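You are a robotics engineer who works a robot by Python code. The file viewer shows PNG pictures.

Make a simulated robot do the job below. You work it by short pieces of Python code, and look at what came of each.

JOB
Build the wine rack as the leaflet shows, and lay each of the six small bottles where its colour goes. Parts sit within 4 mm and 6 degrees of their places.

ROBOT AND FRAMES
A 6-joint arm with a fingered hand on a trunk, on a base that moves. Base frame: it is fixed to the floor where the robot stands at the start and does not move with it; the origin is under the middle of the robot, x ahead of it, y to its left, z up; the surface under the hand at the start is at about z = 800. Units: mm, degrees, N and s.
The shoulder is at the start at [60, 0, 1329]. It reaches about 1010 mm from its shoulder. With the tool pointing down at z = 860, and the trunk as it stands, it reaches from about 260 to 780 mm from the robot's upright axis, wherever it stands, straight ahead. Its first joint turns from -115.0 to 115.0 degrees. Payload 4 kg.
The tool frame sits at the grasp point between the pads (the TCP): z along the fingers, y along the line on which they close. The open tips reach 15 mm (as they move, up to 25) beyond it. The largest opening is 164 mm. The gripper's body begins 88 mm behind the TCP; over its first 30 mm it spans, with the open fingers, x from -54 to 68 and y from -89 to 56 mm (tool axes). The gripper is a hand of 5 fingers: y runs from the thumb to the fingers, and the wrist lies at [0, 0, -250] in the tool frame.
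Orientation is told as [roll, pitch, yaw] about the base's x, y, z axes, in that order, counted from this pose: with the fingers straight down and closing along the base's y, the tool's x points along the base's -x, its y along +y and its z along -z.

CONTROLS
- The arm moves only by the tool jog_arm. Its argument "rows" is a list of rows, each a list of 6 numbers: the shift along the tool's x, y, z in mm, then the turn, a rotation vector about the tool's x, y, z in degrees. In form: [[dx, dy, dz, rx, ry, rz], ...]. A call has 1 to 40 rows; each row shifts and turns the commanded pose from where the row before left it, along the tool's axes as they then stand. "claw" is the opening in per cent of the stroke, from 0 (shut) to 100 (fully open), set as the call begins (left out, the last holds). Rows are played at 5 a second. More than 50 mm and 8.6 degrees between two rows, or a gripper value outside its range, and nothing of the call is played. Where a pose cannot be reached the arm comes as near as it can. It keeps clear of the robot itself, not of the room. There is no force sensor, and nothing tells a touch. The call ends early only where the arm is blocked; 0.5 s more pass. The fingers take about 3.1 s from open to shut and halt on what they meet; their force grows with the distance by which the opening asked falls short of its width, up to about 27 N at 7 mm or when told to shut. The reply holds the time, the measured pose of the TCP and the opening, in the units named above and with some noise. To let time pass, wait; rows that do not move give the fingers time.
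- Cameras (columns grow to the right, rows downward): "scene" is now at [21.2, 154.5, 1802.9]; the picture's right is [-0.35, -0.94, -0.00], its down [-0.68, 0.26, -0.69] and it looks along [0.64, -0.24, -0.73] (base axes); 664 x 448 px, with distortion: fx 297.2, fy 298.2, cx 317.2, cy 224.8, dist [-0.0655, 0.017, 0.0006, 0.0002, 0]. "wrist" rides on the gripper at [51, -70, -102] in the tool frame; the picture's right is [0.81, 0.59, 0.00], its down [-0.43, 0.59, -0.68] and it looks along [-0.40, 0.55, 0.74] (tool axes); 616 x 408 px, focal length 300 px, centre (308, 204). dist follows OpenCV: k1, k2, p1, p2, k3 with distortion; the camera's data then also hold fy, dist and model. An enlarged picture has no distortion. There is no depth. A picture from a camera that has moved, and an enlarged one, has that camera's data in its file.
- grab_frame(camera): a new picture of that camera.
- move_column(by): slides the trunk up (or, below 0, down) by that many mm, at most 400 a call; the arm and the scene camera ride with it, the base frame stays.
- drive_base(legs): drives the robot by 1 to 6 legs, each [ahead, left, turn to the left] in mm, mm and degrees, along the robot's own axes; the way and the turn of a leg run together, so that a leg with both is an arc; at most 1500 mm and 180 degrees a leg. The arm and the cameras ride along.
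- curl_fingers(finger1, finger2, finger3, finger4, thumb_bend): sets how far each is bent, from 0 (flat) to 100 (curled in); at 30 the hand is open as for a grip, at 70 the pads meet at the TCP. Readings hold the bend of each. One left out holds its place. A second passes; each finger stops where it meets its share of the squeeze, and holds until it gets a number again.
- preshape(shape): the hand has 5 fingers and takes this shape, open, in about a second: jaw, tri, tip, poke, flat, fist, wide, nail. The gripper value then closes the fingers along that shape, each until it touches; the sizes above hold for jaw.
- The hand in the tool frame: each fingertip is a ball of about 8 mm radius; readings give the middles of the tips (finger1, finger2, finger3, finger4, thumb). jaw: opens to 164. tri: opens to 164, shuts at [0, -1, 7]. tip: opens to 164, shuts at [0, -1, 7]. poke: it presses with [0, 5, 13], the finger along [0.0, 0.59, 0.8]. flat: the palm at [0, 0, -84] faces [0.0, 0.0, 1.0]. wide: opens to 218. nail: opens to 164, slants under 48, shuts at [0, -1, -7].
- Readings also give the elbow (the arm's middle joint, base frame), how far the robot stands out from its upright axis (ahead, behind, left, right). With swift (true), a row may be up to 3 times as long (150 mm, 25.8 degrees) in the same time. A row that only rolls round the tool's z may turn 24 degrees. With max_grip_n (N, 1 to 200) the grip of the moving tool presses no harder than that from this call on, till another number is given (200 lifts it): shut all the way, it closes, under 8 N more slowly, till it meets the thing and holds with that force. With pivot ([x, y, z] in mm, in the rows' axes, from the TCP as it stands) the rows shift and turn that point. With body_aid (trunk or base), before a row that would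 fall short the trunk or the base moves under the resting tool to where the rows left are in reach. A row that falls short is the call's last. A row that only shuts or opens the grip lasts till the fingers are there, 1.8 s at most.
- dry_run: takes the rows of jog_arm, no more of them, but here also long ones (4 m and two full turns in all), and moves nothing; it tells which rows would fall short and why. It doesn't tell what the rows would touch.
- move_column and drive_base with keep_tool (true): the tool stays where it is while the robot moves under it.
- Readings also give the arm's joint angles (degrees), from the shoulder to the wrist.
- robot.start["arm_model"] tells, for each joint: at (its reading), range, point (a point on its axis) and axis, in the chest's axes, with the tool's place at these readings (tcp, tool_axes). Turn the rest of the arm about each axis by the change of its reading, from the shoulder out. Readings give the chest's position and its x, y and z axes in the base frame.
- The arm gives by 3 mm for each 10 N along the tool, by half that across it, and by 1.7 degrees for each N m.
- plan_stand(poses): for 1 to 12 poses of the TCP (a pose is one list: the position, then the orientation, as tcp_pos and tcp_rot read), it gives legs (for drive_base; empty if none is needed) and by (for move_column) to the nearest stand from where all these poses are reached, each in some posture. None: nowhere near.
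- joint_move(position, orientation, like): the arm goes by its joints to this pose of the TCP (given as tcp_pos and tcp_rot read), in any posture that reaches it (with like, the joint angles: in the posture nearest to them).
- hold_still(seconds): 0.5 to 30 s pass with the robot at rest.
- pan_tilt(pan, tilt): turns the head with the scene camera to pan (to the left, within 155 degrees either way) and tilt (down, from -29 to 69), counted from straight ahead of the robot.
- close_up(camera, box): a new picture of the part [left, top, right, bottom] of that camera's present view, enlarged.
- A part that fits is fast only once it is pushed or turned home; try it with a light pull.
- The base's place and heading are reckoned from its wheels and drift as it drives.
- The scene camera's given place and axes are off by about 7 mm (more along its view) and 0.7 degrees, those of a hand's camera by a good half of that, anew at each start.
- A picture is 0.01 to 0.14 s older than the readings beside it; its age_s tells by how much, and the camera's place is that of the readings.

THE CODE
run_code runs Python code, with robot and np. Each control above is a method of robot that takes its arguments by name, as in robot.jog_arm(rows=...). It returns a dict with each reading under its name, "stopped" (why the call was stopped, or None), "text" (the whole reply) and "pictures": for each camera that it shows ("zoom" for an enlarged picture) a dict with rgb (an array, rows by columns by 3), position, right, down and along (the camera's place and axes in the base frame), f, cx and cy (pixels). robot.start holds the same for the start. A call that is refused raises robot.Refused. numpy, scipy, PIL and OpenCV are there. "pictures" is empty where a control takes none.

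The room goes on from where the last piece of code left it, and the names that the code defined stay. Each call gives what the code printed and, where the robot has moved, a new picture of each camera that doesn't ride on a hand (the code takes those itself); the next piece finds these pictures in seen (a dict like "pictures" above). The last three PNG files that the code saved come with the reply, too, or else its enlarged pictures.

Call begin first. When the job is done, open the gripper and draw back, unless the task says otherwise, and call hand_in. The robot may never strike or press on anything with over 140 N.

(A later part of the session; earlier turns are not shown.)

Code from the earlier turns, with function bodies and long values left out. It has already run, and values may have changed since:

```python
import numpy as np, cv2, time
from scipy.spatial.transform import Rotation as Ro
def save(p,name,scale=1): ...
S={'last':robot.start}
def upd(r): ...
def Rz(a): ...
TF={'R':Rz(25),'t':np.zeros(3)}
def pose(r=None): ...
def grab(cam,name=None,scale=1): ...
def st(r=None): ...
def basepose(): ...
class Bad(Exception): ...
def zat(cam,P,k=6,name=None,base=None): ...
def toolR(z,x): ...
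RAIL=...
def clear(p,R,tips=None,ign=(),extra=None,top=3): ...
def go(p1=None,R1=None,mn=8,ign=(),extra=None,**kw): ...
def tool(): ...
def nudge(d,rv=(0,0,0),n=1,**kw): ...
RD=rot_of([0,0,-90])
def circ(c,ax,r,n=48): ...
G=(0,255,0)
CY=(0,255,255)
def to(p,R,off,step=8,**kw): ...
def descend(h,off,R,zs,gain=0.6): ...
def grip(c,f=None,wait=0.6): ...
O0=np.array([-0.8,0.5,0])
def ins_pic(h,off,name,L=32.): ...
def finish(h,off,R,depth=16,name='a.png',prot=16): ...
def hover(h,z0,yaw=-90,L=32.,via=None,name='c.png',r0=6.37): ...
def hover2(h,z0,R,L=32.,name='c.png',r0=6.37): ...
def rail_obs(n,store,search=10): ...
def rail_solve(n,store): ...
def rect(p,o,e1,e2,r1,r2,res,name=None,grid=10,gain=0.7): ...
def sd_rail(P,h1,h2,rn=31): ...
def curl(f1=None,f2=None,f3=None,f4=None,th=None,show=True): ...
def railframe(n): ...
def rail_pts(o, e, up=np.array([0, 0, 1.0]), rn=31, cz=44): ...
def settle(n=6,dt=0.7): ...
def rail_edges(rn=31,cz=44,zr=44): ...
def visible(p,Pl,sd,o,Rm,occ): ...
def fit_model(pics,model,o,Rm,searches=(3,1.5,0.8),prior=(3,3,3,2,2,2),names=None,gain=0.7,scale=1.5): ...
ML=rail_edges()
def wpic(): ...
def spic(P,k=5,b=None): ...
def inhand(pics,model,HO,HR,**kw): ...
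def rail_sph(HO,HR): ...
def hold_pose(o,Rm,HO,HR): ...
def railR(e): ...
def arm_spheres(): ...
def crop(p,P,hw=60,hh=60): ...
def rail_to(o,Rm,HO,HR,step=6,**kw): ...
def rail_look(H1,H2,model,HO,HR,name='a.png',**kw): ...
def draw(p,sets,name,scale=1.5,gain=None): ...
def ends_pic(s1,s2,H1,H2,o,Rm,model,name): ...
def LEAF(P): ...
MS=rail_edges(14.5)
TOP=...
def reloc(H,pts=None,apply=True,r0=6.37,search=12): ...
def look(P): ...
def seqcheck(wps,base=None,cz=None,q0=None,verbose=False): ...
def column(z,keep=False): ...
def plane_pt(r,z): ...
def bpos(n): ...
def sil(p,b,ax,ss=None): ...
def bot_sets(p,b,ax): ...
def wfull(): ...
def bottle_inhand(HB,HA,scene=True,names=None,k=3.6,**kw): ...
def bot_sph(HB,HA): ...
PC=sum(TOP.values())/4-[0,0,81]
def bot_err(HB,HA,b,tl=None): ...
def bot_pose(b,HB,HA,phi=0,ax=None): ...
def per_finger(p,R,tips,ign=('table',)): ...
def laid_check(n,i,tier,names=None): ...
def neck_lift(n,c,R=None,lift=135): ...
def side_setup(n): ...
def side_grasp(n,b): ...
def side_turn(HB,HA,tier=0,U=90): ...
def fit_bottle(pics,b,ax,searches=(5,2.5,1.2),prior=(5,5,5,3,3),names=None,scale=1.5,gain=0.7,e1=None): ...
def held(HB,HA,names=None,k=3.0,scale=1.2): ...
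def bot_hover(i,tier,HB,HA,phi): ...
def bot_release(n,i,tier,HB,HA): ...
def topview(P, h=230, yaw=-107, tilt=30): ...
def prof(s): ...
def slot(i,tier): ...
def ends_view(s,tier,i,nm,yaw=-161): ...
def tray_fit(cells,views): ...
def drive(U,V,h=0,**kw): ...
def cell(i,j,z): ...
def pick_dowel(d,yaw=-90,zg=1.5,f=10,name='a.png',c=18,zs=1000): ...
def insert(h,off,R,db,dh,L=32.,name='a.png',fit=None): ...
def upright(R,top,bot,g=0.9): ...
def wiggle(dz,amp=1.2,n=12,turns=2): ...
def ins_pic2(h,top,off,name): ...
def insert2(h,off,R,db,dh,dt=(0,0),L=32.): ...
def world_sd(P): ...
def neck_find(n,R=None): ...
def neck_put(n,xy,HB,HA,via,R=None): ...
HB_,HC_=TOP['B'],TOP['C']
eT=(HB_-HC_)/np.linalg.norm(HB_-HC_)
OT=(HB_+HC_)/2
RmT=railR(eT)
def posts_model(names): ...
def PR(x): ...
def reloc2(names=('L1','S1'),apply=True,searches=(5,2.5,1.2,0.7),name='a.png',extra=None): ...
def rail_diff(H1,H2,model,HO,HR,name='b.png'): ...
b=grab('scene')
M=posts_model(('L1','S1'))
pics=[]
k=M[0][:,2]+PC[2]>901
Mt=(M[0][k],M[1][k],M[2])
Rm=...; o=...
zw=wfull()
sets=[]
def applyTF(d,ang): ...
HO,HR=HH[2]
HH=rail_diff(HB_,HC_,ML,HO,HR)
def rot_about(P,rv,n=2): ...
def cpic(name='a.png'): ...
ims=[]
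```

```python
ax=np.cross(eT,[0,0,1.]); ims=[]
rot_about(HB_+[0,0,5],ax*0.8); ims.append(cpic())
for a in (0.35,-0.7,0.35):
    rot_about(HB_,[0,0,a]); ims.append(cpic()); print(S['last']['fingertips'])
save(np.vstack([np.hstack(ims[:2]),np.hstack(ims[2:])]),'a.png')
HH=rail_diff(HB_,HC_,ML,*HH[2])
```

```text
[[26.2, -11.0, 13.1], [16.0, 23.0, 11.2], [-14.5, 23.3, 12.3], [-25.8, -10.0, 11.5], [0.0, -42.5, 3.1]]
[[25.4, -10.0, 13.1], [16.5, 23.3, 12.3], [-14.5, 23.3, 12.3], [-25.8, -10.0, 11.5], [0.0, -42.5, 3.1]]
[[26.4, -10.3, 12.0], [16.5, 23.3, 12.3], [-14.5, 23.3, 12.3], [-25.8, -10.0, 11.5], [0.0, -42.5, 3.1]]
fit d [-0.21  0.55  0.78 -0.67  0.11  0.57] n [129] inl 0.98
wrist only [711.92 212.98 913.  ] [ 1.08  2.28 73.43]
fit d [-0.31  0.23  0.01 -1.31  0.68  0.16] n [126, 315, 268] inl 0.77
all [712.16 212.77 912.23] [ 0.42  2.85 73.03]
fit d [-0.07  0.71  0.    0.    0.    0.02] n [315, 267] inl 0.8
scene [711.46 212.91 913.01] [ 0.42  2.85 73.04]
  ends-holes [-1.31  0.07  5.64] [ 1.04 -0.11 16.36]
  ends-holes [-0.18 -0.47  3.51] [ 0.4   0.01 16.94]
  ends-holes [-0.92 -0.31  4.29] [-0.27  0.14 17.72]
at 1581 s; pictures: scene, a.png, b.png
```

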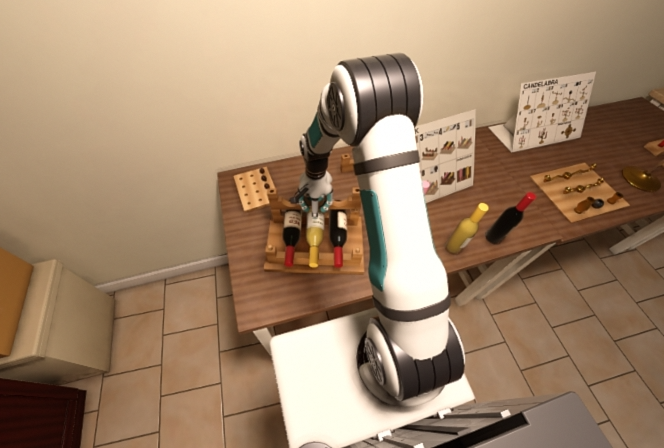

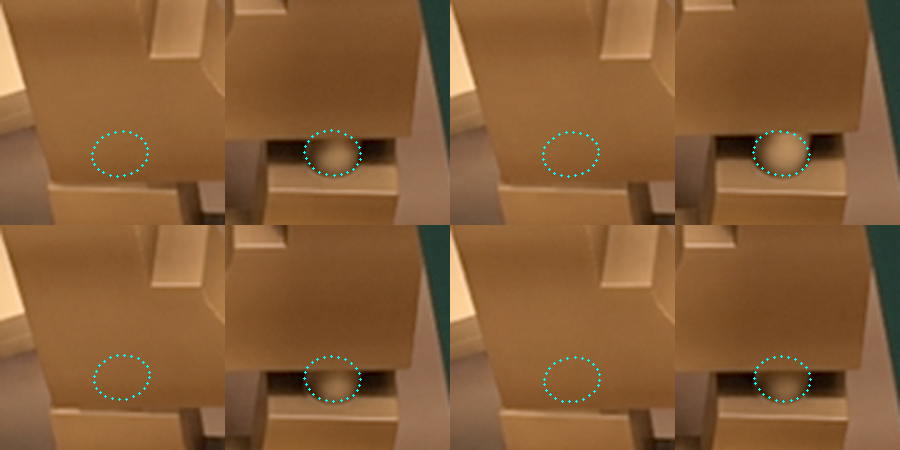

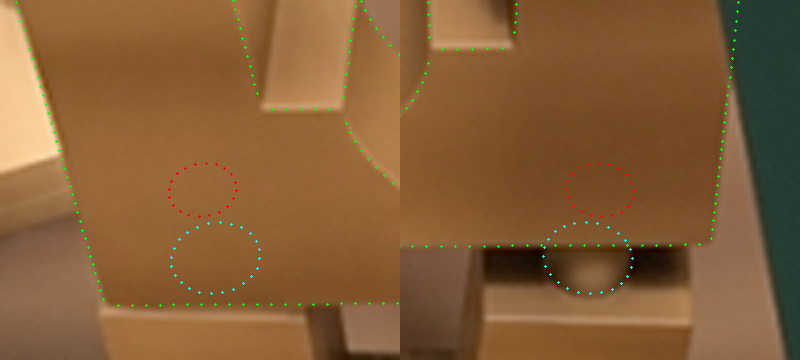

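```python
def rail_spiral(piv,A=1.8,Bz=0.4,n=36,rev=3,dz=0):
    P=[(0,0)]
    for i in range(1,n+1):
        s=min(1,(i/n)*1.3+0.2); ph=2*np.pi*rev*i/n; P.append((A*s*np.sin(ph),Bz*s*np.cos(ph)))
    P.append((0,0)); D=np.diff(np.array(P),axis=0)
    rows=[[float(a),0,float(dz/len(D)),0,0,float(b_)] for a,b_ in D]
    r=upd(robot.jog_arm(rows=rows,pivot=[float(x) for x in piv])); print(r.get('stopped'))
t,Rt=tool(); piv=Rt.T@(HB_+[0,0,5]-t); print(piv)
rail_spiral(piv,dz=1.0); save(cpic(),'a.png')
HH=rail_diff(HB_,HC_,ML,*HH[1]); print(S['last']['fingertips'])
```

```text
[134.74   5.6   30.21]
None
fit d [ 0.02  0.08  0.16  0.55 -1.84  0.6 ] n [127] inl 0.96
wrist only [711.09 212.21 909.25] [ 0.62  0.76 73.77]
fit d [ 0.26  1.15  2.23  0.54 -0.32 -0.38] n [123, 286, 238] inl 0.81
all [710.17 212.85 911.31] [ 0.57  2.29 72.8 ]
fit d [ 0.2  -1.63 -0.    0.    0.   -0.02] n [287, 231] inl 0.74
scene [711.79 212.56 909.22] [ 0.57  2.29 72.78]
  ends-holes [-2.89 -0.38  5.45] [ 0.97 -1.2   9.04]
  ends-holes [-1.65 -0.49  3.9 ] [-2.12  0.19 14.71]
  ends-holes [ 0.01 -0.79  1.82] [-0.54 -0.09 12.63]
[[24.2, -10.6, 12.5], [16.0, 23.2, 11.6], [-14.5, 23.3, 12.3], [-24.8, -11.3, 12.9], [0.0, -42.5, 3.1]]
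at 1590 s; pictures: scene, a.png, b.png
```

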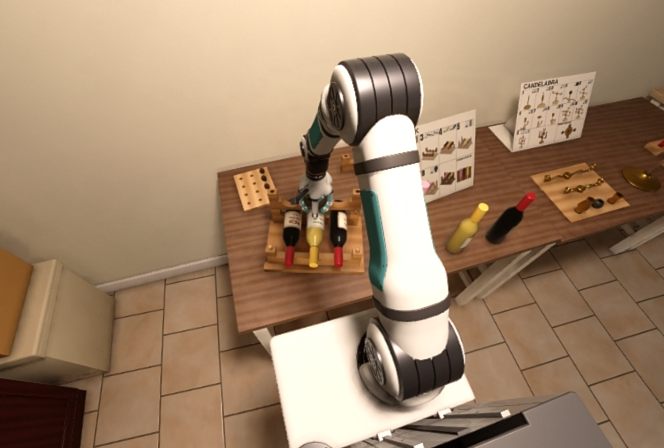

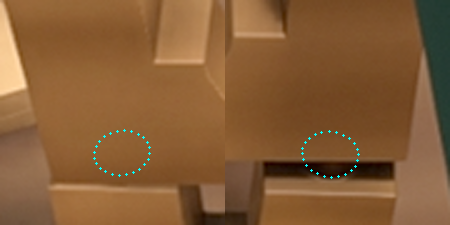

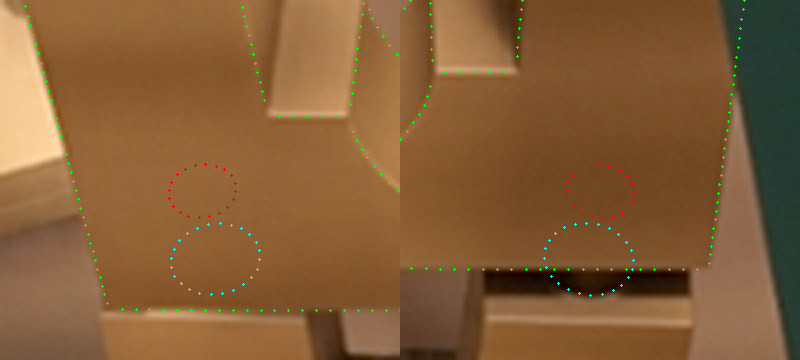

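```python
ims=[]
for a in (0.8,0.8,0.7):
    rot_about(HB_+[0,0,2],ax*a,n=3); ims.append(cpic()); print(S['last']['fingertips'])
nudge([0,0,-1.5]); ims.append(cpic())
save(np.vstack([np.hstack(ims[:2]),np.hstack(ims[2:])]),'a.png')
HH=rail_diff(HB_,HC_,ML,*HH[1])
```

```text
[[24.2, -10.6, 12.5], [16.0, 23.2, 11.6], [-14.5, 23.3, 12.3], [-24.8, -11.3, 12.9], [0.0, -42.5, 3.1]]
[[24.2, -10.6, 12.5], [16.0, 23.2, 11.6], [-14.5, 23.3, 12.3], [-24.8, -11.3, 12.9], [0.0, -42.5, 3.1]]
[[24.2, -10.6, 12.5], [16.0, 23.2, 11.6], [-15.9, 22.9, 11.9], [-24.8, -11.3, 12.9], [0.0, -42.5, 3.1]]
fit d [-0.44 -0.8  -1.82  0.09 -1.41  0.78] n [129] inl 0.99
wrist only [711.75 213.1  905.41] [ 0.94 -1.13 73.63]
fit d [-0.95 -0.95 -2.54 -0.68 -0.42 -0.02] n [123, 292, 234] inl 0.7
all [711.73 212.58 904.7 ] [ 0.18 -0.13 72.85]
fit d [-0.07  0.67  0.    0.    0.    0.02] n [291, 235] inl 0.79
scene [711.07 212.71 905.41] [ 0.18 -0.13 72.87]
  ends-holes [-1.92  0.41  6.08] [ 1.31 -0.2   0.74]
  ends-holes [-0.16 -0.62  3.  ] [-0.47 -0.22  2.4 ]
  ends-holes [-0.86 -0.49  3.72] [-1.1  -0.1   3.11]
at 1595 s; pictures: scene, a.png, b.png
```

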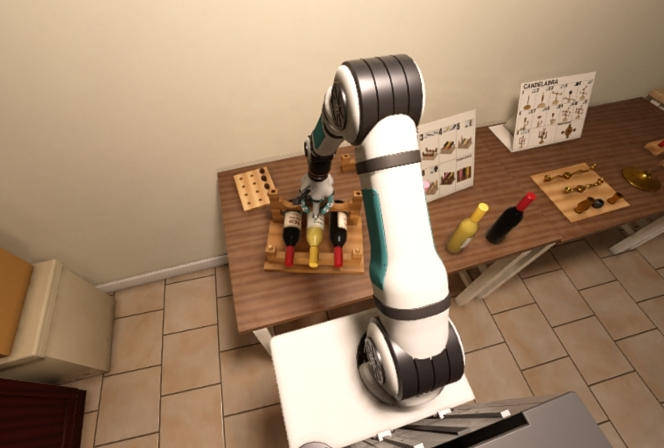

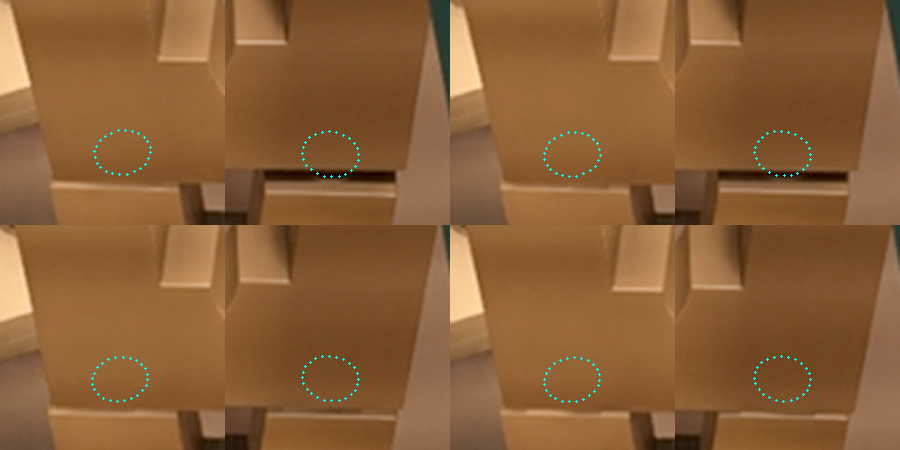

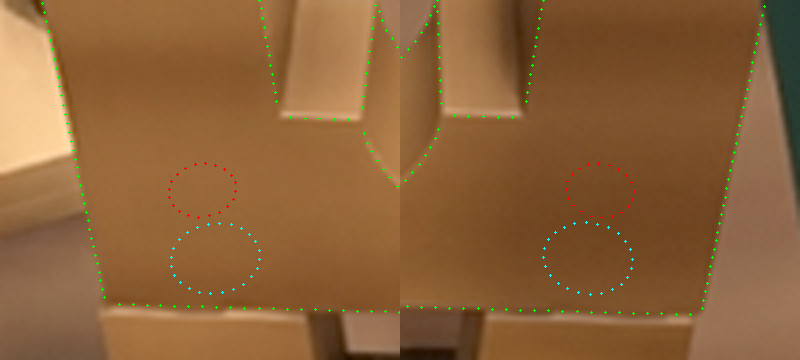

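```python
nudge([0,0,-2],n=2); ims=[cpic()]; st()
curl(52,53,53,52,50); curl(44,50,50,44,50); ims.append(cpic()); nudge([0,0,30],n=6); nudge([0,0,90],n=5)
RAIL['L2']=[HB_+[0,0,81],HC_+[0,0,81]]; S['dow']=True
save(np.vstack(ims),'a.png'); upd(robot.hold_still(seconds=0.5))
o,e=railframe('L2'); zw=wfull(); b=grab('scene'); s1=spic(HB_+[0,0,50],6,b); s2=spic(HC_+[0,0,50],6,b)
o2,Rm=fit_model([zw,s1,s2],ML,o+[0,0,1],railR(e),searches=(3,1.5,0.8),names=[None,'b.png','c.png'],scale=1); print(o,o2,Ro.from_matrix(Rm).as_euler('xyz',degrees=True))
```

```text
t 1596.3 W [707.15 213.84 928.3 ] [   0.6     2.7  -106.75] w 25.9 J [0.6, 40.8, 0.0, 104.0, 4.6, 33.7, 12.7] chest 1244
bend [53.0, 53.0, 53.0, 53.0, 50.0] [[40.2, -12.0, 9.6], [23.3, 32.9, 10.5], [-23.2, 32.8, 10.7], [-39.4, -11.6, 11.3], [0.6, -45.0, 5.2]]
bend [44.0, 50.0, 50.0, 44.0, 50.0] [[57.9, -18.6, 6.2], [28.6, 40.0, 6.4], [-29.3, 38.7, 7.6], [-57.8, -19.2, 6.5], [0.7, -49.1, 7.3]]
fit d [-0.61  0.58  1.73  0.29  0.13 -0.23] n [381, 490, 464] inl 0.72
[712.05 213.   902.  ] [711.31 212.59 904.73] [ 0.29  0.13 72.71]
at 1603 s; pictures: scene, a.png, b.png, c.png
```

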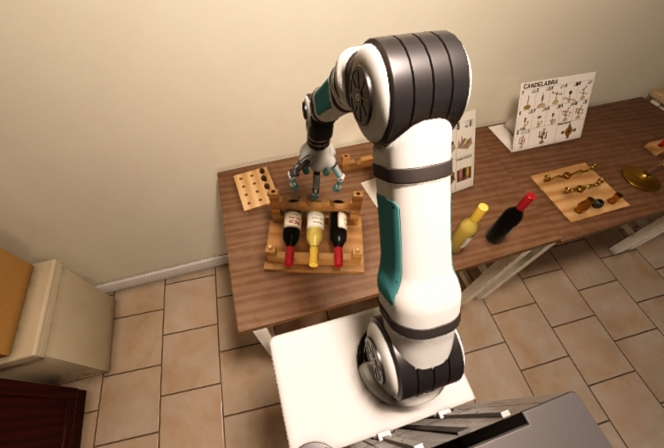

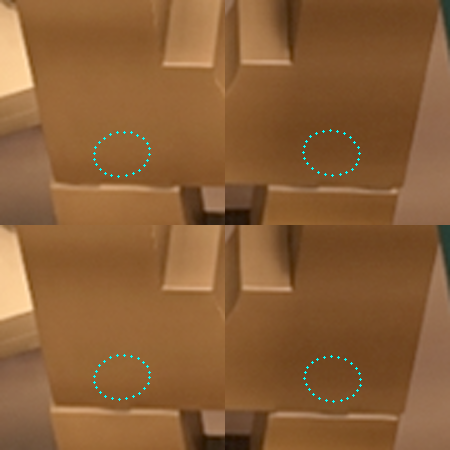

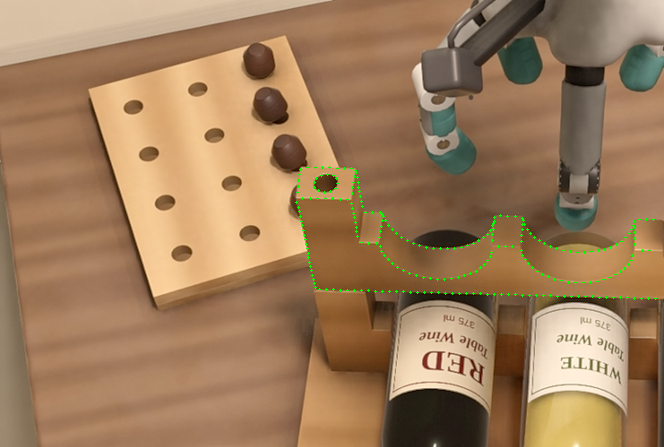

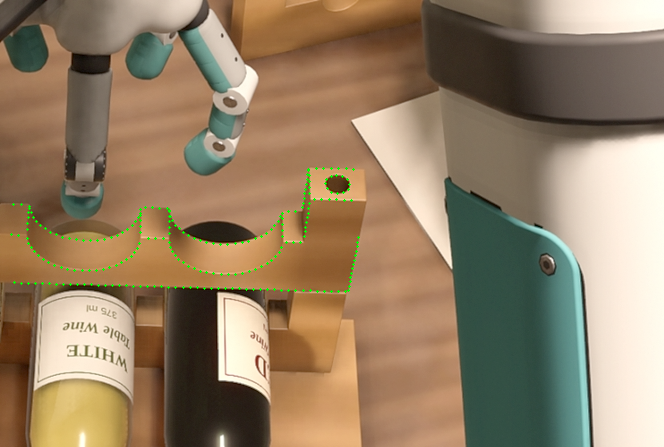

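```python
go([720,200,1085],RD,show=False); grip(42,200,0.5)
drive(226,basepose()[1],0); look([900,100,850])
go([900,120,1060],RD,show=False); go([932,30,990],RD)
sto={}; rail_obs('S2',sto)
z=wfull(); o,e=railframe('S2')
o2,Rm=fit_model2([z],MS,o,railR(e),searches=(4,2,1),prior=(4,4,0.1,0.1,0.1,2),names=['a.png'],free=(1,1,0,0,0,1)); print(o,o2,Ro.from_matrix(Rm).as_euler('xyz',degrees=True),o2+135*Rm[:,0])
print(S['last']['fingertips'])
```

```text
base [228.03 203.2    0.45]
t 1611.5 W [931.12  29.31 988.  ] [ -0.1   -0.3  -90.05] w 69.4 J [15.4, 53.2, 0.0, 69.4, -0.3, 57.3, -14.9] chest 1244
   S2 0 [944.04  23.87 881.  ] 6.36 0.9166666666666666
fit d [0.77 2.08 0.   0.   0.   0.07] n [301] inl 0.75
[ 949.4  -111.45  800.  ] [ 947.3  -110.73  800.  ] [ 0.    0.   91.42] [943.95  24.22 800.  ]
[[41.5, -12.6, 5.8], [25.0, 33.6, 5.8], [-24.6, 33.2, 6.3], [-40.3, -13.0, 6.6], [-0.2, -41.6, 5.8]]
at 1612 s; pictures: scene, a.png
```

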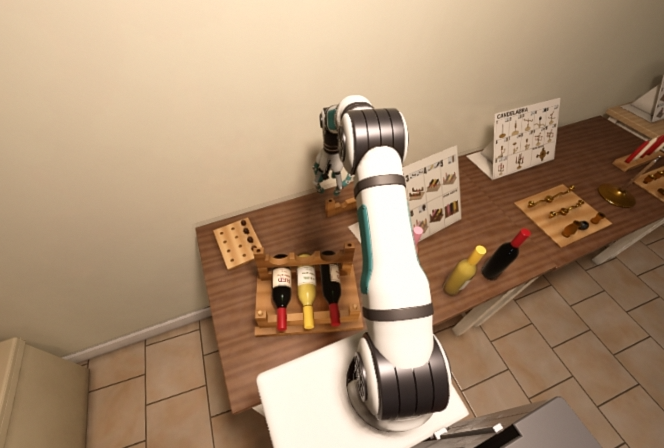

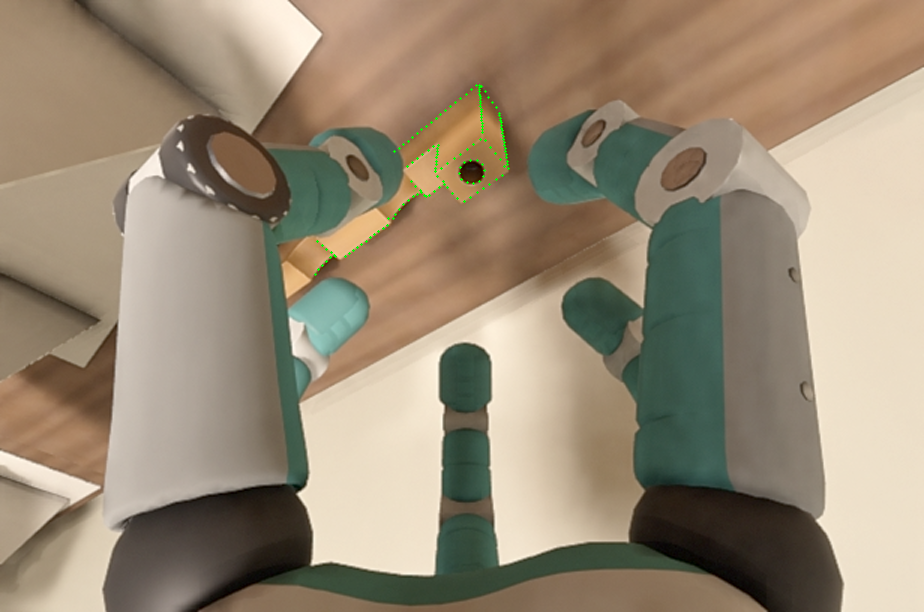

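```python
def armclear():
    C,r=arm_spheres(); C=C[-28:]; r=r[-28:]; return sorted([(round(float((d-r).min()),1),n) for n,d in world_sd(C).items()])[:3]
e=Rm[:,0].copy(); o=np.array([o2[0],o2[1],800.]); RAIL['S2']=[o+135*e+[0,0,81],o-135*e+[0,0,81]]
Rp=toolR([0,0,-1],e); h=RAIL['S2'][0]
go(h+[0,0,50],Rp,show=False); print(armclear()); to(h+[0,0,22],Rp,O0,tol=1,n=2); print(armclear(), clear(h-[0,0,11],Rp,top=4))
if armclear()[0][0]<20: raise Bad('arm')
to(h-[0,0,11],Rp,O0,tol=0.8,n=3); print(armclear())
r=grip(0,14,1.0); print(r['grip_width'],r['fingertips'])
if not 17<r['grip_width']<26: raise Bad('grip')
t0,_=tool(); nudge([0,0,1.5]); nudge(e*240,n=34); st(); upd(robot.hold_still(seconds=0.5))
t1,_=tool(); d=t1-t0; d[2]=0; print(d)
RAIL['S2']=[RAIL['S2'][0]+d,RAIL['S2'][1]+d]
nudge([0,0,t0[2]-t1[2]]); r=grip(42,200,0.8); nudge([0,0,60],n=5); nudge([-10,0,60],n=3); upd(robot.hold_still(seconds=0.5))
o,e=railframe('S2'); z=wfull(); b=grab('scene'); s=spic(o+[0,0,30],4,b)
o2,Rm=fit_model2([z,s],MS,o,railR(e),searches=(4,2,1),prior=(4,4,0.1,0.1,0.1,2),names=['a.png','b.png'],free=(1,1,0,0,0,1))
print(o,o2,Ro.from_matrix(Rm).as_euler('xyz',degrees=True))
```

```text
[(82.7, 'leaflet'), (110.4, 'wall'), (256.8, 'L2')]
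fine 2 at [944.29  23.34 902.98] err [ 0.34 -0.88 -0.02] rot [  0.11  -0.01 -88.63]
[(61.3, 'leaflet'), (115.0, 'wall'), (230.2, 'S2')] [(11.5, 'S2'), (22.7, 'leaflet'), (55.4, 'table'), (87.7, 'wall')]
fine 1 at [944.18  24.9  870.  ] err [ 0.24  0.68 -0.  ] rot [  0.12   0.01 -88.61]
[(41.6, 'leaflet'), (114.2, 'wall'), (197.0, 'S2')]
25.2 [[20.2, -7.9, 6.0], [10.1, 15.1, 3.7], [-9.0, 15.2, 4.7], [-20.1, -6.9, 6.0], [0.3, -16.8, 5.5]]
t 1629.9 W [938.1  267.12 871.3 ] [  0.1    0.   -88.65] w 25.5 J [-5.0, 62.4, 0.0, 70.9, 0.0, 46.3, 4.1] chest 1244
[ -6.27 241.     0.  ]
fit d [1.04 2.57 0.   0.   0.   0.03] n [283, 361] inl 0.76
[941.04 130.27 800.  ] [938.45 131.24 800.  ] [ 0.    0.   91.45]
at 1637 s; pictures: scene, a.png, b.png
```

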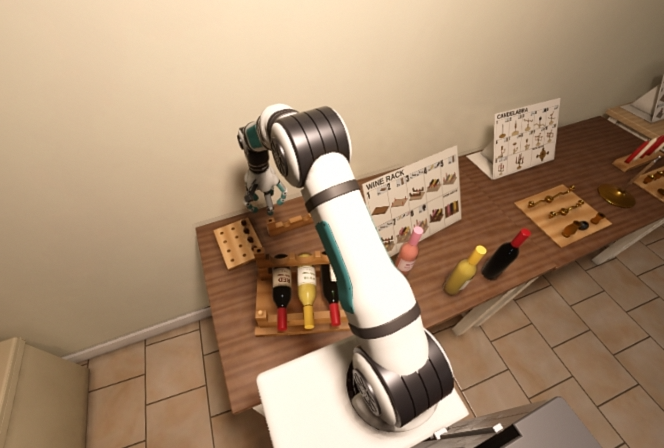

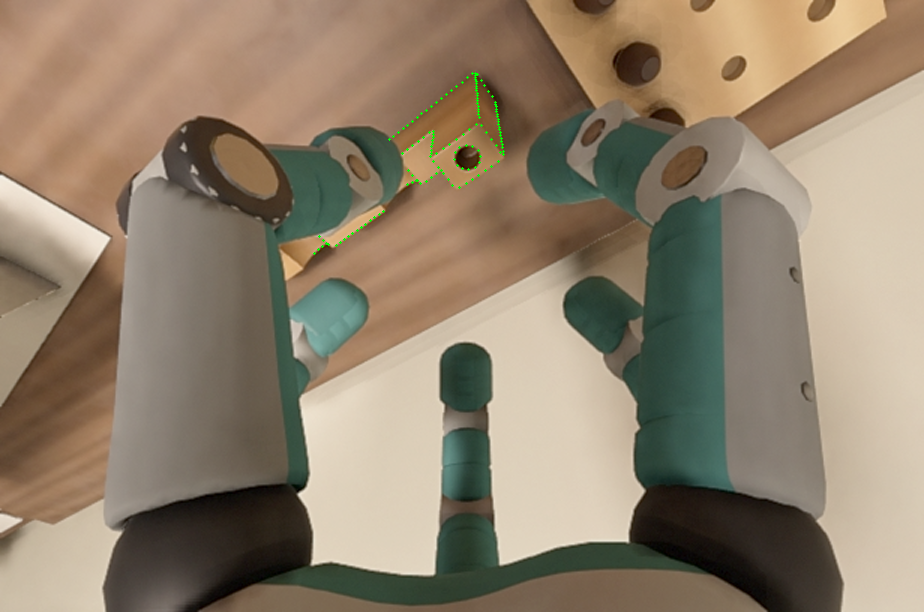

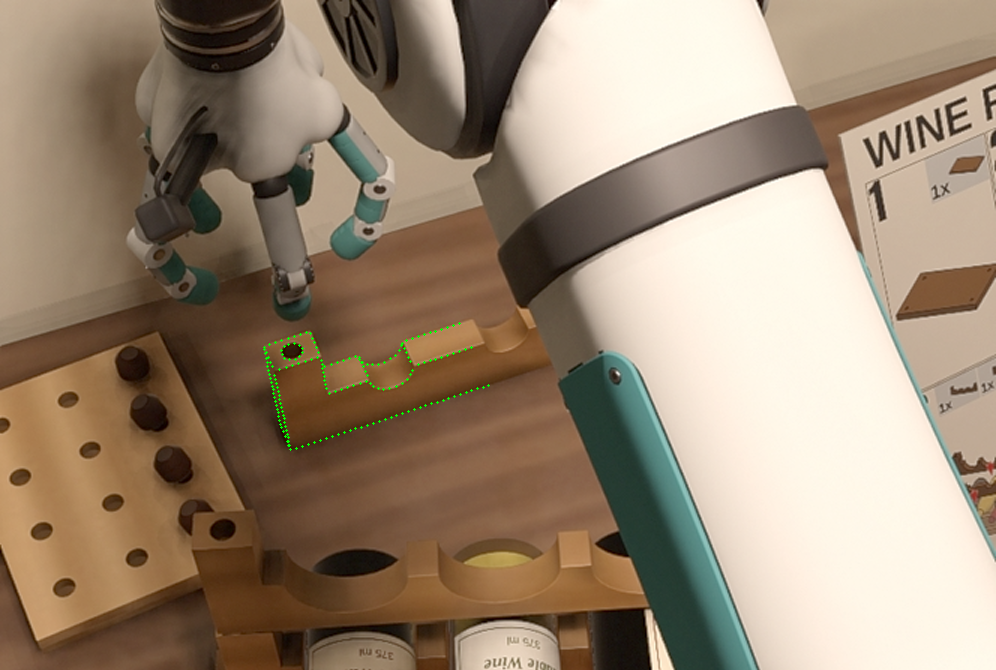

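```python
e=Rm[:,0].copy(); e[2]=0; e/=np.linalg.norm(e); o=np.array([o2[0],o2[1],800.]); RAIL['S2']=[o+135*e+[0,0,81],o-135*e+[0,0,81]]
Rg=toolR([0,0,-1],e); OG=np.array([0,7.5,31]); pg=o-Rg@OG
go(pg+[0,0,150],Rg,show=False)
grip(48,25); curl(42,50,50,42,50); settle()
print(clear(pg,Rg,top=5), per_finger(pg,Rg,S['last']['fingertips']))
go(pg+[0,0,65],Rg); upd(robot.hold_still(seconds=0.5)); print(armclear())
z=wfull(); s=spic(o+[0,0,30],4)
o2,Rm=fit_model2([z,s],MS,o,railR(e),searches=(3,1.5,1),prior=(4,4,0.1,0.1,0.1,2),names=['c.png'],free=(1,1,0,0,0,1))
print(o,o2,Ro.from_matrix(Rm).as_euler('xyz',degrees=True))
if np.linalg.norm(o2-o)>3: raise Bad('off')
o=o2.copy()
to(o+[0,0,30],Rg,OG,tol=1,n=2,show=False); to(o,Rg,OG,tol=0.8,n=3,step=5); print(armclear())
curl(53,55,55,53); curl(68,68,68,68); settle()
t,Rt=tool(); HO=Rt.T@(o-t); HR=Rt.T@railR(e); print(HO)
nudge([0,0,12],n=6); nudge([0,0,28],n=4); upd(robot.hold_still(seconds=0.6)); RAIL.pop('S2')
zw=wpic(); s=spic(o+[0,0,70],4)
HO,HR=inhand([zw,s],MS,HO,HR,names=['a.png','b.png']); print(S['last']['fingertips'])
```

```text
bend [42.0, 50.0, 50.0, 42.0, 50.0] [[61.3, -20.3, 6.1], [28.5, 38.2, 6.8], [-28.4, 40.5, 7.2], [-62.4, -20.7, 6.8], [0.7, -48.8, 7.0]]
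bend [42.0, 50.0, 50.0, 42.0, 50.0] [[61.3, -20.3, 6.1], [28.5, 38.2, 6.8], [-28.4, 40.5, 7.2], [-62.4, -20.7, 6.8], [0.7, -48.8, 7.0]]
[(8.5, 'S2'), (15.8, 'table'), (60.9, 'leaflet'), (88.3, 'laidW2'), (98.2, 'wall')] ['S2 8.5', 'S2 12.1', 'S2 13.5', 'S2 8.8', 'S2 37.3']
t 1642.2 W [933.98 130.18 894.8 ] [ -0.    -0.1  -88.35] w 53.8 J [7.0, 59.5, 0.0, 72.6, 0.0, 47.8, -8.2] chest 1244
[(109.3, 'leaflet'), (124.6, 'wall'), (235.8, 'L2')]
fit d [-0.29  0.3   0.    0.    0.   -0.13] n [311, 489] inl 0.67
[938.45 131.24 800.  ] [938.15 130.94 800.  ] [ 0.    0.   91.33]
fine 3 at [939.21 130.9  801.01] err [ 1.06 -0.04  1.01] rot [  0.09  -0.01 -88.35]
[(94.5, 'leaflet'), (127.3, 'wall'), (192.1, 'S2')]
bend [53.0, 55.0, 55.0, 53.0, 50.0] [[42.3, -13.6, 6.8], [22.5, 30.8, 7.4], [-23.4, 32.3, 6.8], [-41.6, -12.8, 6.4], [0.7, -48.8, 7.0]]
bend [57.0, 58.0, 58.0, 57.0, 41.0] [[28.5, -10.0, 11.9], [16.5, 24.0, 13.0], [-15.4, 23.0, 13.0], [-27.9, -11.0, 13.3], [0.7, -48.8, 7.0]]
bend [58.0, 58.0, 58.0, 58.0, 37.0] [[26.1, -10.2, 13.6], [16.5, 24.0, 13.0], [-15.4, 23.0, 13.0], [-26.0, -9.6, 13.5], [0.7, -48.8, 7.0]]
[ 0.19  6.38 32.19]
fit d [0.42 1.2  1.47 0.45 0.01 0.28] n [110, 356] inl 0.75
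in tool [ 0.61  5.19 30.72] world [936.08 133.08 840.64] [ 0.55  0.   91.74]
[[26.1, -10.2, 13.6], [16.5, 24.0, 13.0], [-14.9, 24.3, 12.5], [-26.0, -9.6, 13.5], [0.7, -48.8, 7.0]]
at 1656 s; pictures: scene, c.png, a.png, b.png
```

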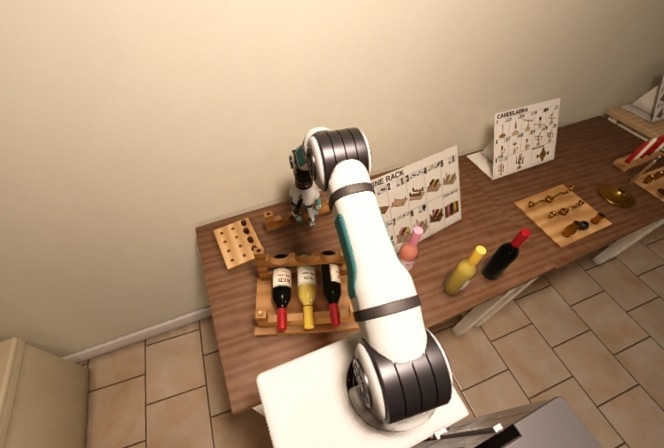

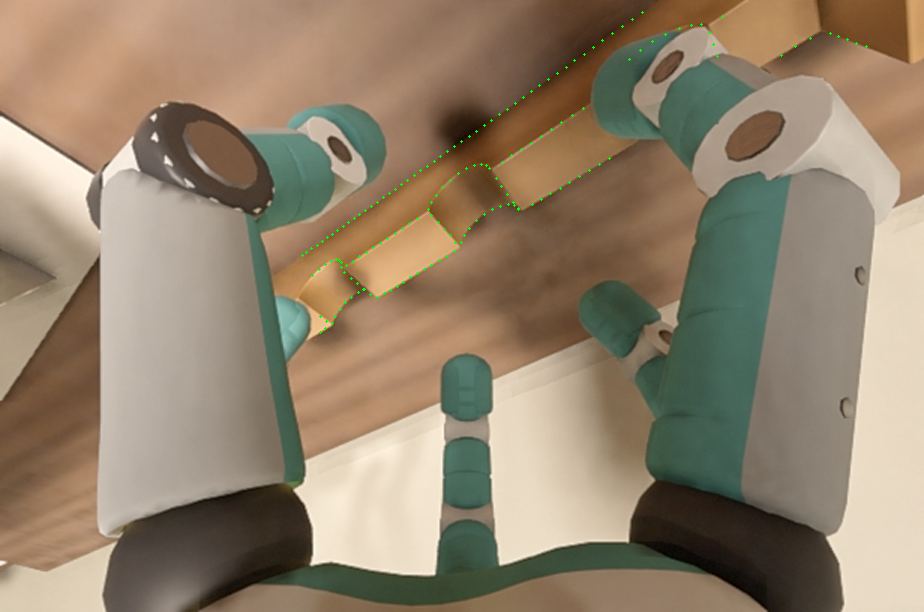

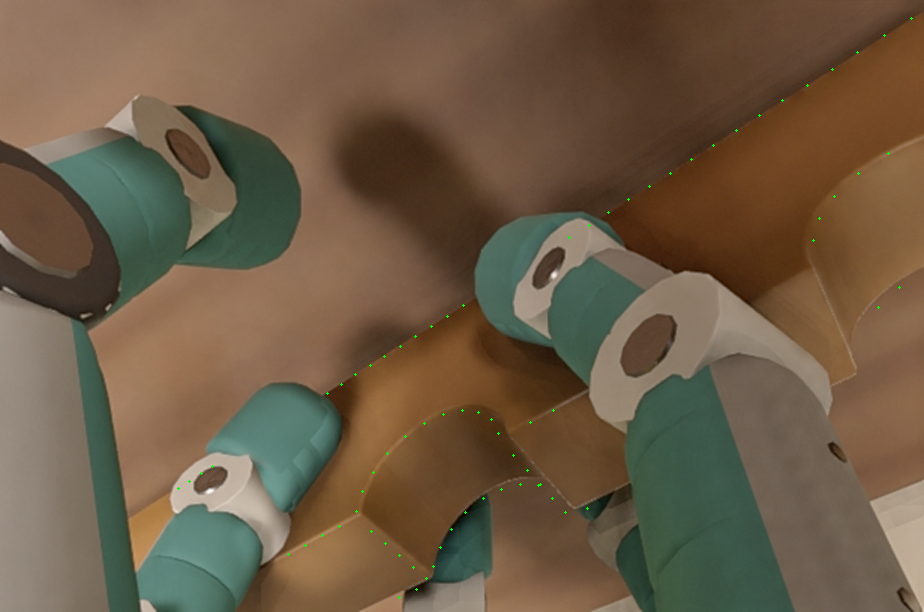

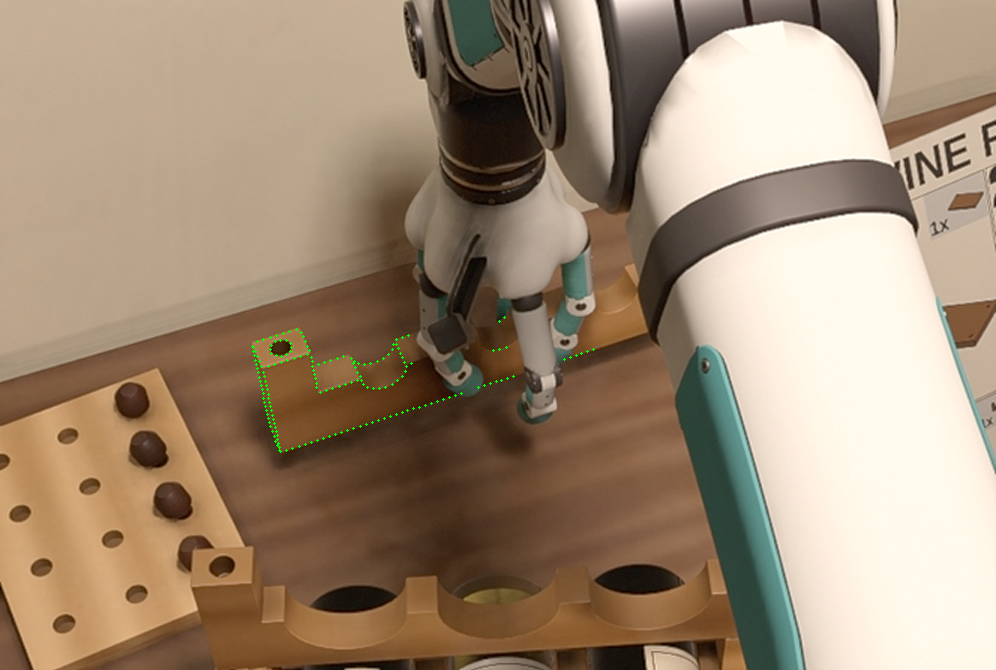

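```python
EXR=rail_sph(HO,HR)
HA_,HD_=TOP['A'],TOP['D']; eT=(HA_-HD_)/np.linalg.norm(HA_-HD_); OT=(HA_+HD_)/2; RmT=railR(eT)
p,R=pose(); go(p+[0,60,60],None,extra=EXR,step=15,show=False,mn=5); go([930,240,1070],None,extra=EXR,step=15,show=False)
pt,RT=hold_pose(OT+[200,0,135],RmT,HO,HR); go(pt,RT,extra=EXR,step=15,astep=3)
drive(105,basepose()[1],0); look(OT+[40,-20,0]); st()
pt,RT=hold_pose(OT+[0,0,135],RmT,HO,HR); go(pt,RT,extra=EXR,step=12)
pt,RT=hold_pose(OT+[0,0,50],RmT,HO,HR); go(pt,RT,extra=EXR,step=8)
def reloc3(posts='AD',rails=('L2',),extra=None,apply=True,dz=2.5):
    upd(robot.hold_still(seconds=0.5)); b=grab('scene'); names=[n for n in ('L1','S1','L2','S2') if n in RAIL]; M=posts_model(names); pics=[]
    Hs=[TOP[n] for n in posts]+[h for n in rails for h in RAIL[n]]
    for h in Hs:
        z=spic(h-[0,0,15],6,b); q=crop(z,h-[0,0,10],60,60); C,r=q['occ']; r=r.copy(); r[-28:]-=12
        if extra is not None: t,Rt=tool(); C=np.vstack([C,t+extra[0]@Rt.T]); r=np.concatenate([r,extra[1]])
        q['occ']=(C,r); pics.append(q)
    Z=M[0][:,2]+PC[2]; k=(np.abs(Z-902)<0.5)|(np.abs(Z-983)<0.5); Mt=(M[0][k],M[1][k],M[2])
    o,Rm=fit_model2(pics,Mt,PC+[0,0,dz],np.eye(3),searches=(5,2.5,1.5,0.7),prior=(6,6,1,1,1,1.5),free=(1,1,0,0,0,1))
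    ims=[draw(q,[((o+M[0]@Rm.T)[visible(q,M[0],M[2],o,Rm,q['occ'])],G)],None,2.2,0.7) for q in pics]; hh=min(i.shape[0] for i in ims); save(np.hstack([i[:hh] for i in ims]),'a.png')
    ang=Ro.from_matrix(Rm).as_rotvec(degrees=True)[2]; print('seen shift',o-PC,'ang',ang)
    if apply: applyTF(o-PC,ang)
reloc3(extra=EXR)
```

```text
t 1663.1 W [ 751.66  262.78 1069.5 ] [   0.8     0.1  -107.25] w 32.4 J [-6.8, 17.5, 0.0, 115.5, -0.4, 46.1, 24.8] chest 1244
base [106.24 203.15   0.45]
t 1665.5 W [ 630.03  261.35 1070.7 ] [   0.8    -0.1  -107.35] w 32.4 J [-6.8, 17.5, 0.0, 115.5, -0.4, 46.2, 24.8] chest 1245
t 1667.9 W [ 553.85  261.65 1067.2 ] [   0.8    -0.1  -107.35] w 32.7 J [-8.0, 7.9, 0.0, 129.3, -0.4, 42.1, 26.1] chest 1245
t 1670.5 W [552.19 262.02 982.5 ] [   0.8    -0.2  -107.35] w 32.7 J [-8.0, 19.3, 0.0, 130.8, -0.6, 29.2, 26.3] chest 1245
fit d [-0.4  -1.17  0.    0.    0.   -0.07] n [43, 42, 46, 48] inl 0.62
seen shift [-0.4  -1.17  2.5 ] ang -0.07399005863377268
at 1671 s; pictures: scene, a.png
```

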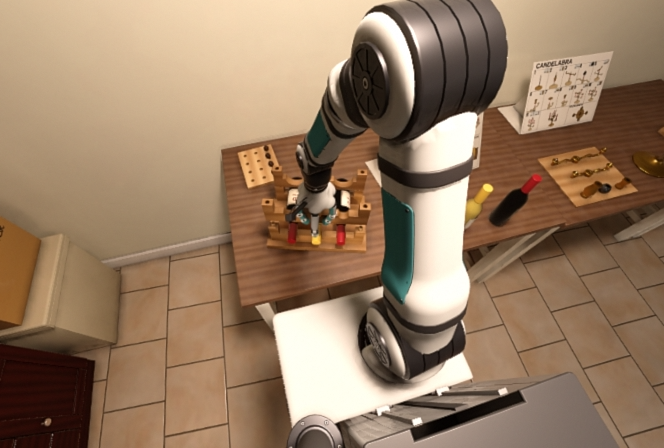

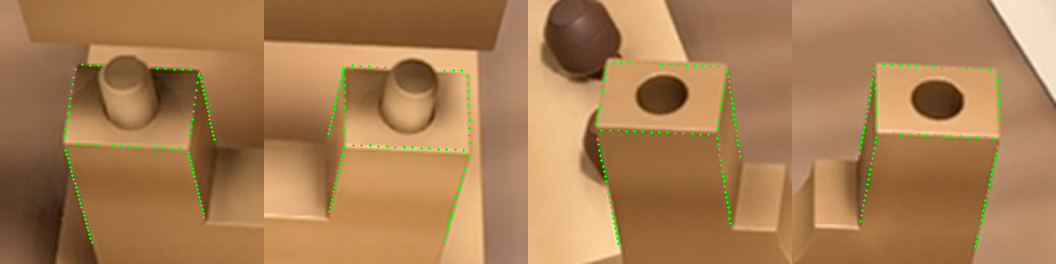

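```python
DZ=np.array([0,0,2.5]); OT2=OT+DZ; H1,H2=HA_+DZ,HD_+DZ; S['HH']=(H1,H2)
rail_to(OT2+[0,0,25],RmT,HO,HR); HH=rail_diff(H1,H2,MS,HO,HR); HO,HR=HH[1]
rail_to(OT2+[0,0,22],RmT,HO,HR,tol=0.5); HH=rail_diff(H1,H2,MS,HO,HR); print(HO,[h[0] for h in HH])
```

```text
fine 2 at [558.15 260.55 929.14] err [-0.25  0.3  -0.36] rot [   0.6    -0.16 -107.15]
fit d [-0.43 -1.26 -2.54  0.07  1.11 -0.42] n [142] inl 0.93
wrist only [559.29 259.76 926.65] [ 0.11  1.25 72.57]
fit d [ 0.44 -0.88 -1.94  0.47  0.34 -0.16] n [131, 232, 287] inl 0.88
all [559.18 260.7  927.25] [ 0.51  0.49 72.82]
fit d [ 0.03 -0.4  -0.    0.    0.   -0.  ] n [231, 284] inl 0.89
scene [559.57 260.62 926.65] [ 0.51  0.49 72.82]
  ends-holes [ 1.63 -0.87 19.21] [ 0.16 -0.1  25.09]
  ends-holes [ 0.95  0.28 21.6 ] [ 0.61  0.63 23.9 ]
  ends-holes [ 1.34  0.19 21.  ] [ 1.    0.54 23.29]
fine 6 at [558.51 260.72 925.97] err [ 0.11  0.47 -0.53] rot [   1.01    0.23 -107.21]
fit d [-0.88 -0.44 -0.71 -0.31  0.73 -0.25] n [140] inl 0.93
wrist only [558.66 259.71 925.2 ] [-0.2   0.83 72.51]
fit d [-0.18  0.19 -0.01 -0.1  -0.04  0.03] n [137, 226, 284] inl 0.9
all [558.27 260.57 925.89] [ 0.02  0.07 72.79]
fit d [ 0.01 -0.38  0.    0.    0.    0.01] n [224, 285] inl 0.89
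scene [558.63 260.46 925.2 ] [ 0.02  0.07 72.8 ]
  ends-holes [ 1.14 -0.94 18.75] [-0.61 -0.13 22.65]
  ends-holes [ 0.12  0.12 21.24] [-0.38  0.51 21.55]
  ends-holes [ 0.45  0.03 20.54] [ 0.02  0.4  20.85]
[ 1.05  6.05 32.67] [array([ 0.16,  6.47, 33.38]), array([ 0.86,  5.86, 32.67]), array([ 0.87,  6.22, 33.38])]
at 1678 s; pictures: scene, b.png
```

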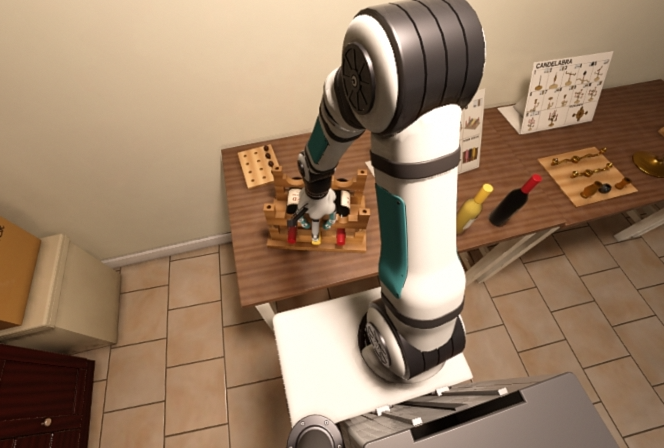

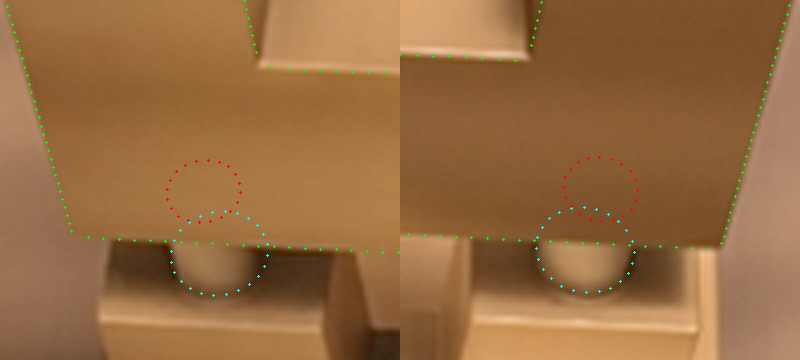

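```python
HO,HR=HH[1]
descend(OT2,HO,None,[18,15,12])
HH=rail_diff(H1,H2,MS,HO,HR); print(HO,[h[0] for h in HH],S['last']['fingertips'])
```

```text
dz 18 bottom-hole [-1.98  1.99 18.21] w 32.7
  dz 15 bottom-hole [ 1.22 -0.19 16.06] w 32.7
  dz 12 bottom-hole [ 0.16 -1.63 12.65] w 32.7
fit d [-0.8  -0.71 -0.76 -0.21  1.45 -0.11] n [144] inl 0.93
wrist only [558.86 257.76 916.11] [-0.18  1.56 72.74]
fit d [ 0.44  0.31  0.31 -0.12  0.83  0.08] n [140, 234, 281] inl 0.86
all [558.25 259.24 917.18] [-0.09  0.93 72.94]
fit d [ 0.05 -0.53  0.    0.    0.    0.02] n [233, 278] inl 0.88
scene [558.78 259.13 916.11] [-0.09  0.93 72.96]
  ends-holes [ 0.79 -2.77  7.94] [ 0.12 -2.22 15.27]
  ends-holes [-0.24 -1.12 10.48] [-0.06 -0.9  14.87]
  ends-holes [ 0.24 -1.22  9.41] [ 0.51 -1.03 13.8 ]
[ 0.86  5.86 32.67] [array([ 0.06,  6.55, 33.44]), array([ 1.3 ,  5.55, 32.36]), array([ 1.35,  6.07, 33.44])] [[24.5, -10.1, 13.0], [16.5, 24.0, 13.0], [-14.9, 24.3, 12.5], [-25.0, -10.4, 12.9], [0.7, -48.8, 7.0]]
at 1680 s; pictures: scene, b.png
```

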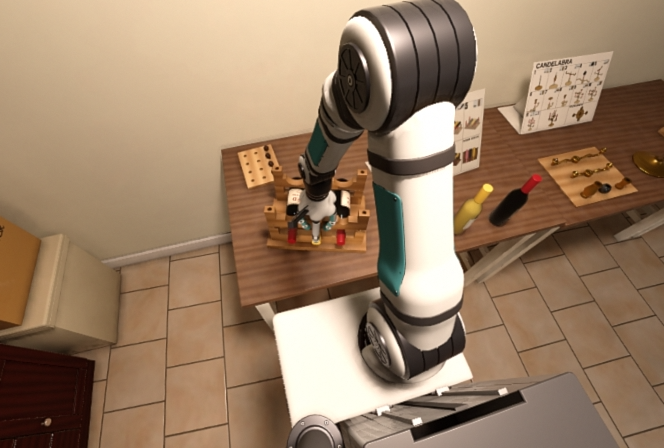

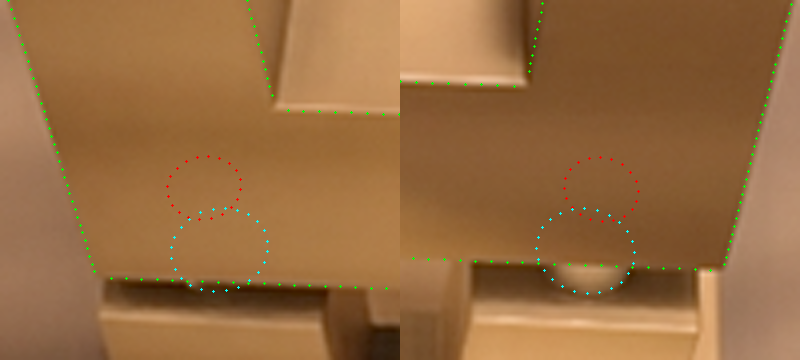

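```python
ax=np.cross(eT,[0,0,1.]); rot_about(H1+[0,0,10],ax*0.4)
t,Rt=tool(); piv=Rt.T@(H1+[0,0,10]-t)
rail_spiral(piv,dz=1.5)
HH=rail_diff(H1,H2,MS,*HH[1]); print(S['last']['fingertips'])
```

```text
None
fit d [-0.96 -0.95 -1.31  0.06  0.17 -0.12] n [143] inl 0.93
wrist only [558.51 257.52 914.33] [ 0.01  0.6  72.72]
fit d [ 0.51  0.14 -0.08  0.21 -0.62  0.12] n [132, 231, 277] inl 0.88
all [557.9  259.26 915.55] [ 0.17 -0.2  72.95]
fit d [ 0.07 -0.64 -0.    0.    0.    0.02] n [230, 275] inl 0.88
scene [558.53 259.14 914.32] [ 0.17 -0.2  72.97]
  ends-holes [ 0.52 -2.98  8.42] [-0.3  -2.48 11.23]
  ends-holes [-0.62 -1.07 11.52] [-0.38 -0.9  10.59]
  ends-holes [-0.02 -1.18 10.29] [ 0.28 -1.03  9.36]
[[24.5, -10.1, 13.0], [16.5, 24.0, 13.0], [-14.0, 23.9, 13.2], [-25.0, -10.4, 12.9], [0.7, -48.8, 7.0]]
at 1690 s; pictures: scene, b.png
```

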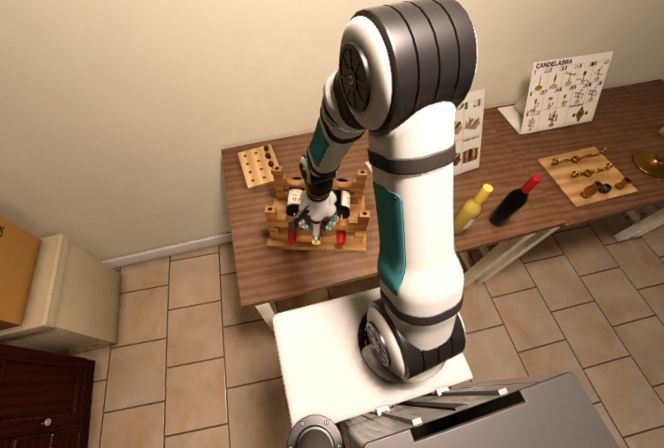

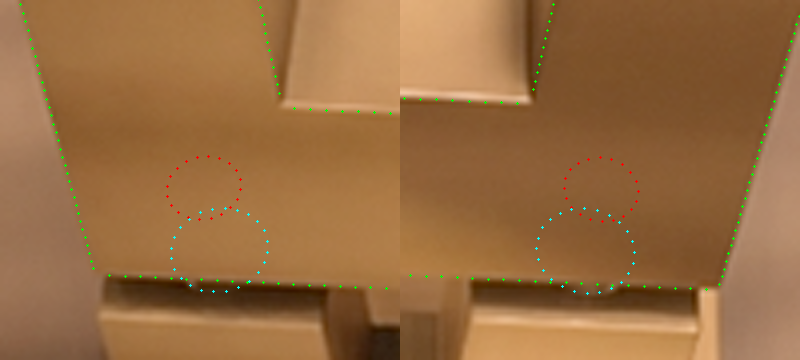

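```python
HO,HR=HH[1]
descend(OT2,HO,None,[6,2,-0.5,-2],gain=0.3)
HH=rail_diff(H1,H2,MS,HO,HR); print(HO,[h[0] for h in HH],S['last']['fingertips'])
```

```text
dz 6 bottom-hole [-0.99 -0.27  5.56] w 32.2
  dz 2 bottom-hole [0.64 0.42 1.02] w 32.2
  dz -0.5 bottom-hole [ 0.62 -0.04  0.18] w 32.2
  dz -2 bottom-hole [-0.07  0.17 -0.52] w 32.2
fit d [-1.82 -1.1  -0.34  0.09  1.2  -0.55] n [143] inl 0.94
wrist only [558.88 258.43 903.65] [ 0.08  0.91 72.4 ]
fit d [-1.04 -0.63  0.58  0.17  0.32 -0.1 ] n [134, 227, 270] inl 0.87
all [558.66 259.31 904.56] [ 0.16  0.04 72.85]
fit d [ 0.07 -0.56  0.    0.    0.    0.  ] n [226, 270] inl 0.8
scene [559.22 259.22 903.65] [ 0.16  0.04 72.85]
  ends-holes [ 1.59 -2.31 -3.  ] [-0.63 -1.34  1.3 ]
  ends-holes [ 0.38 -1.09 -0.03] [ 0.15 -0.78  0.16]
  ends-holes [ 0.93 -1.19 -0.95] [ 0.71 -0.88 -0.76]
[ 1.82  5.41 32.44] [array([-0.01,  6.51, 32.78]), array([ 0.79,  6.06, 31.87]), array([ 0.85,  6.6 , 32.8 ])] [[24.5, -10.1, 13.0], [16.5, 24.0, 13.0], [-14.0, 23.9, 13.2], [-24.4, -10.0, 12.8], [0.7, -48.8, 7.0]]
at 1693 s; pictures: scene, b.png
```

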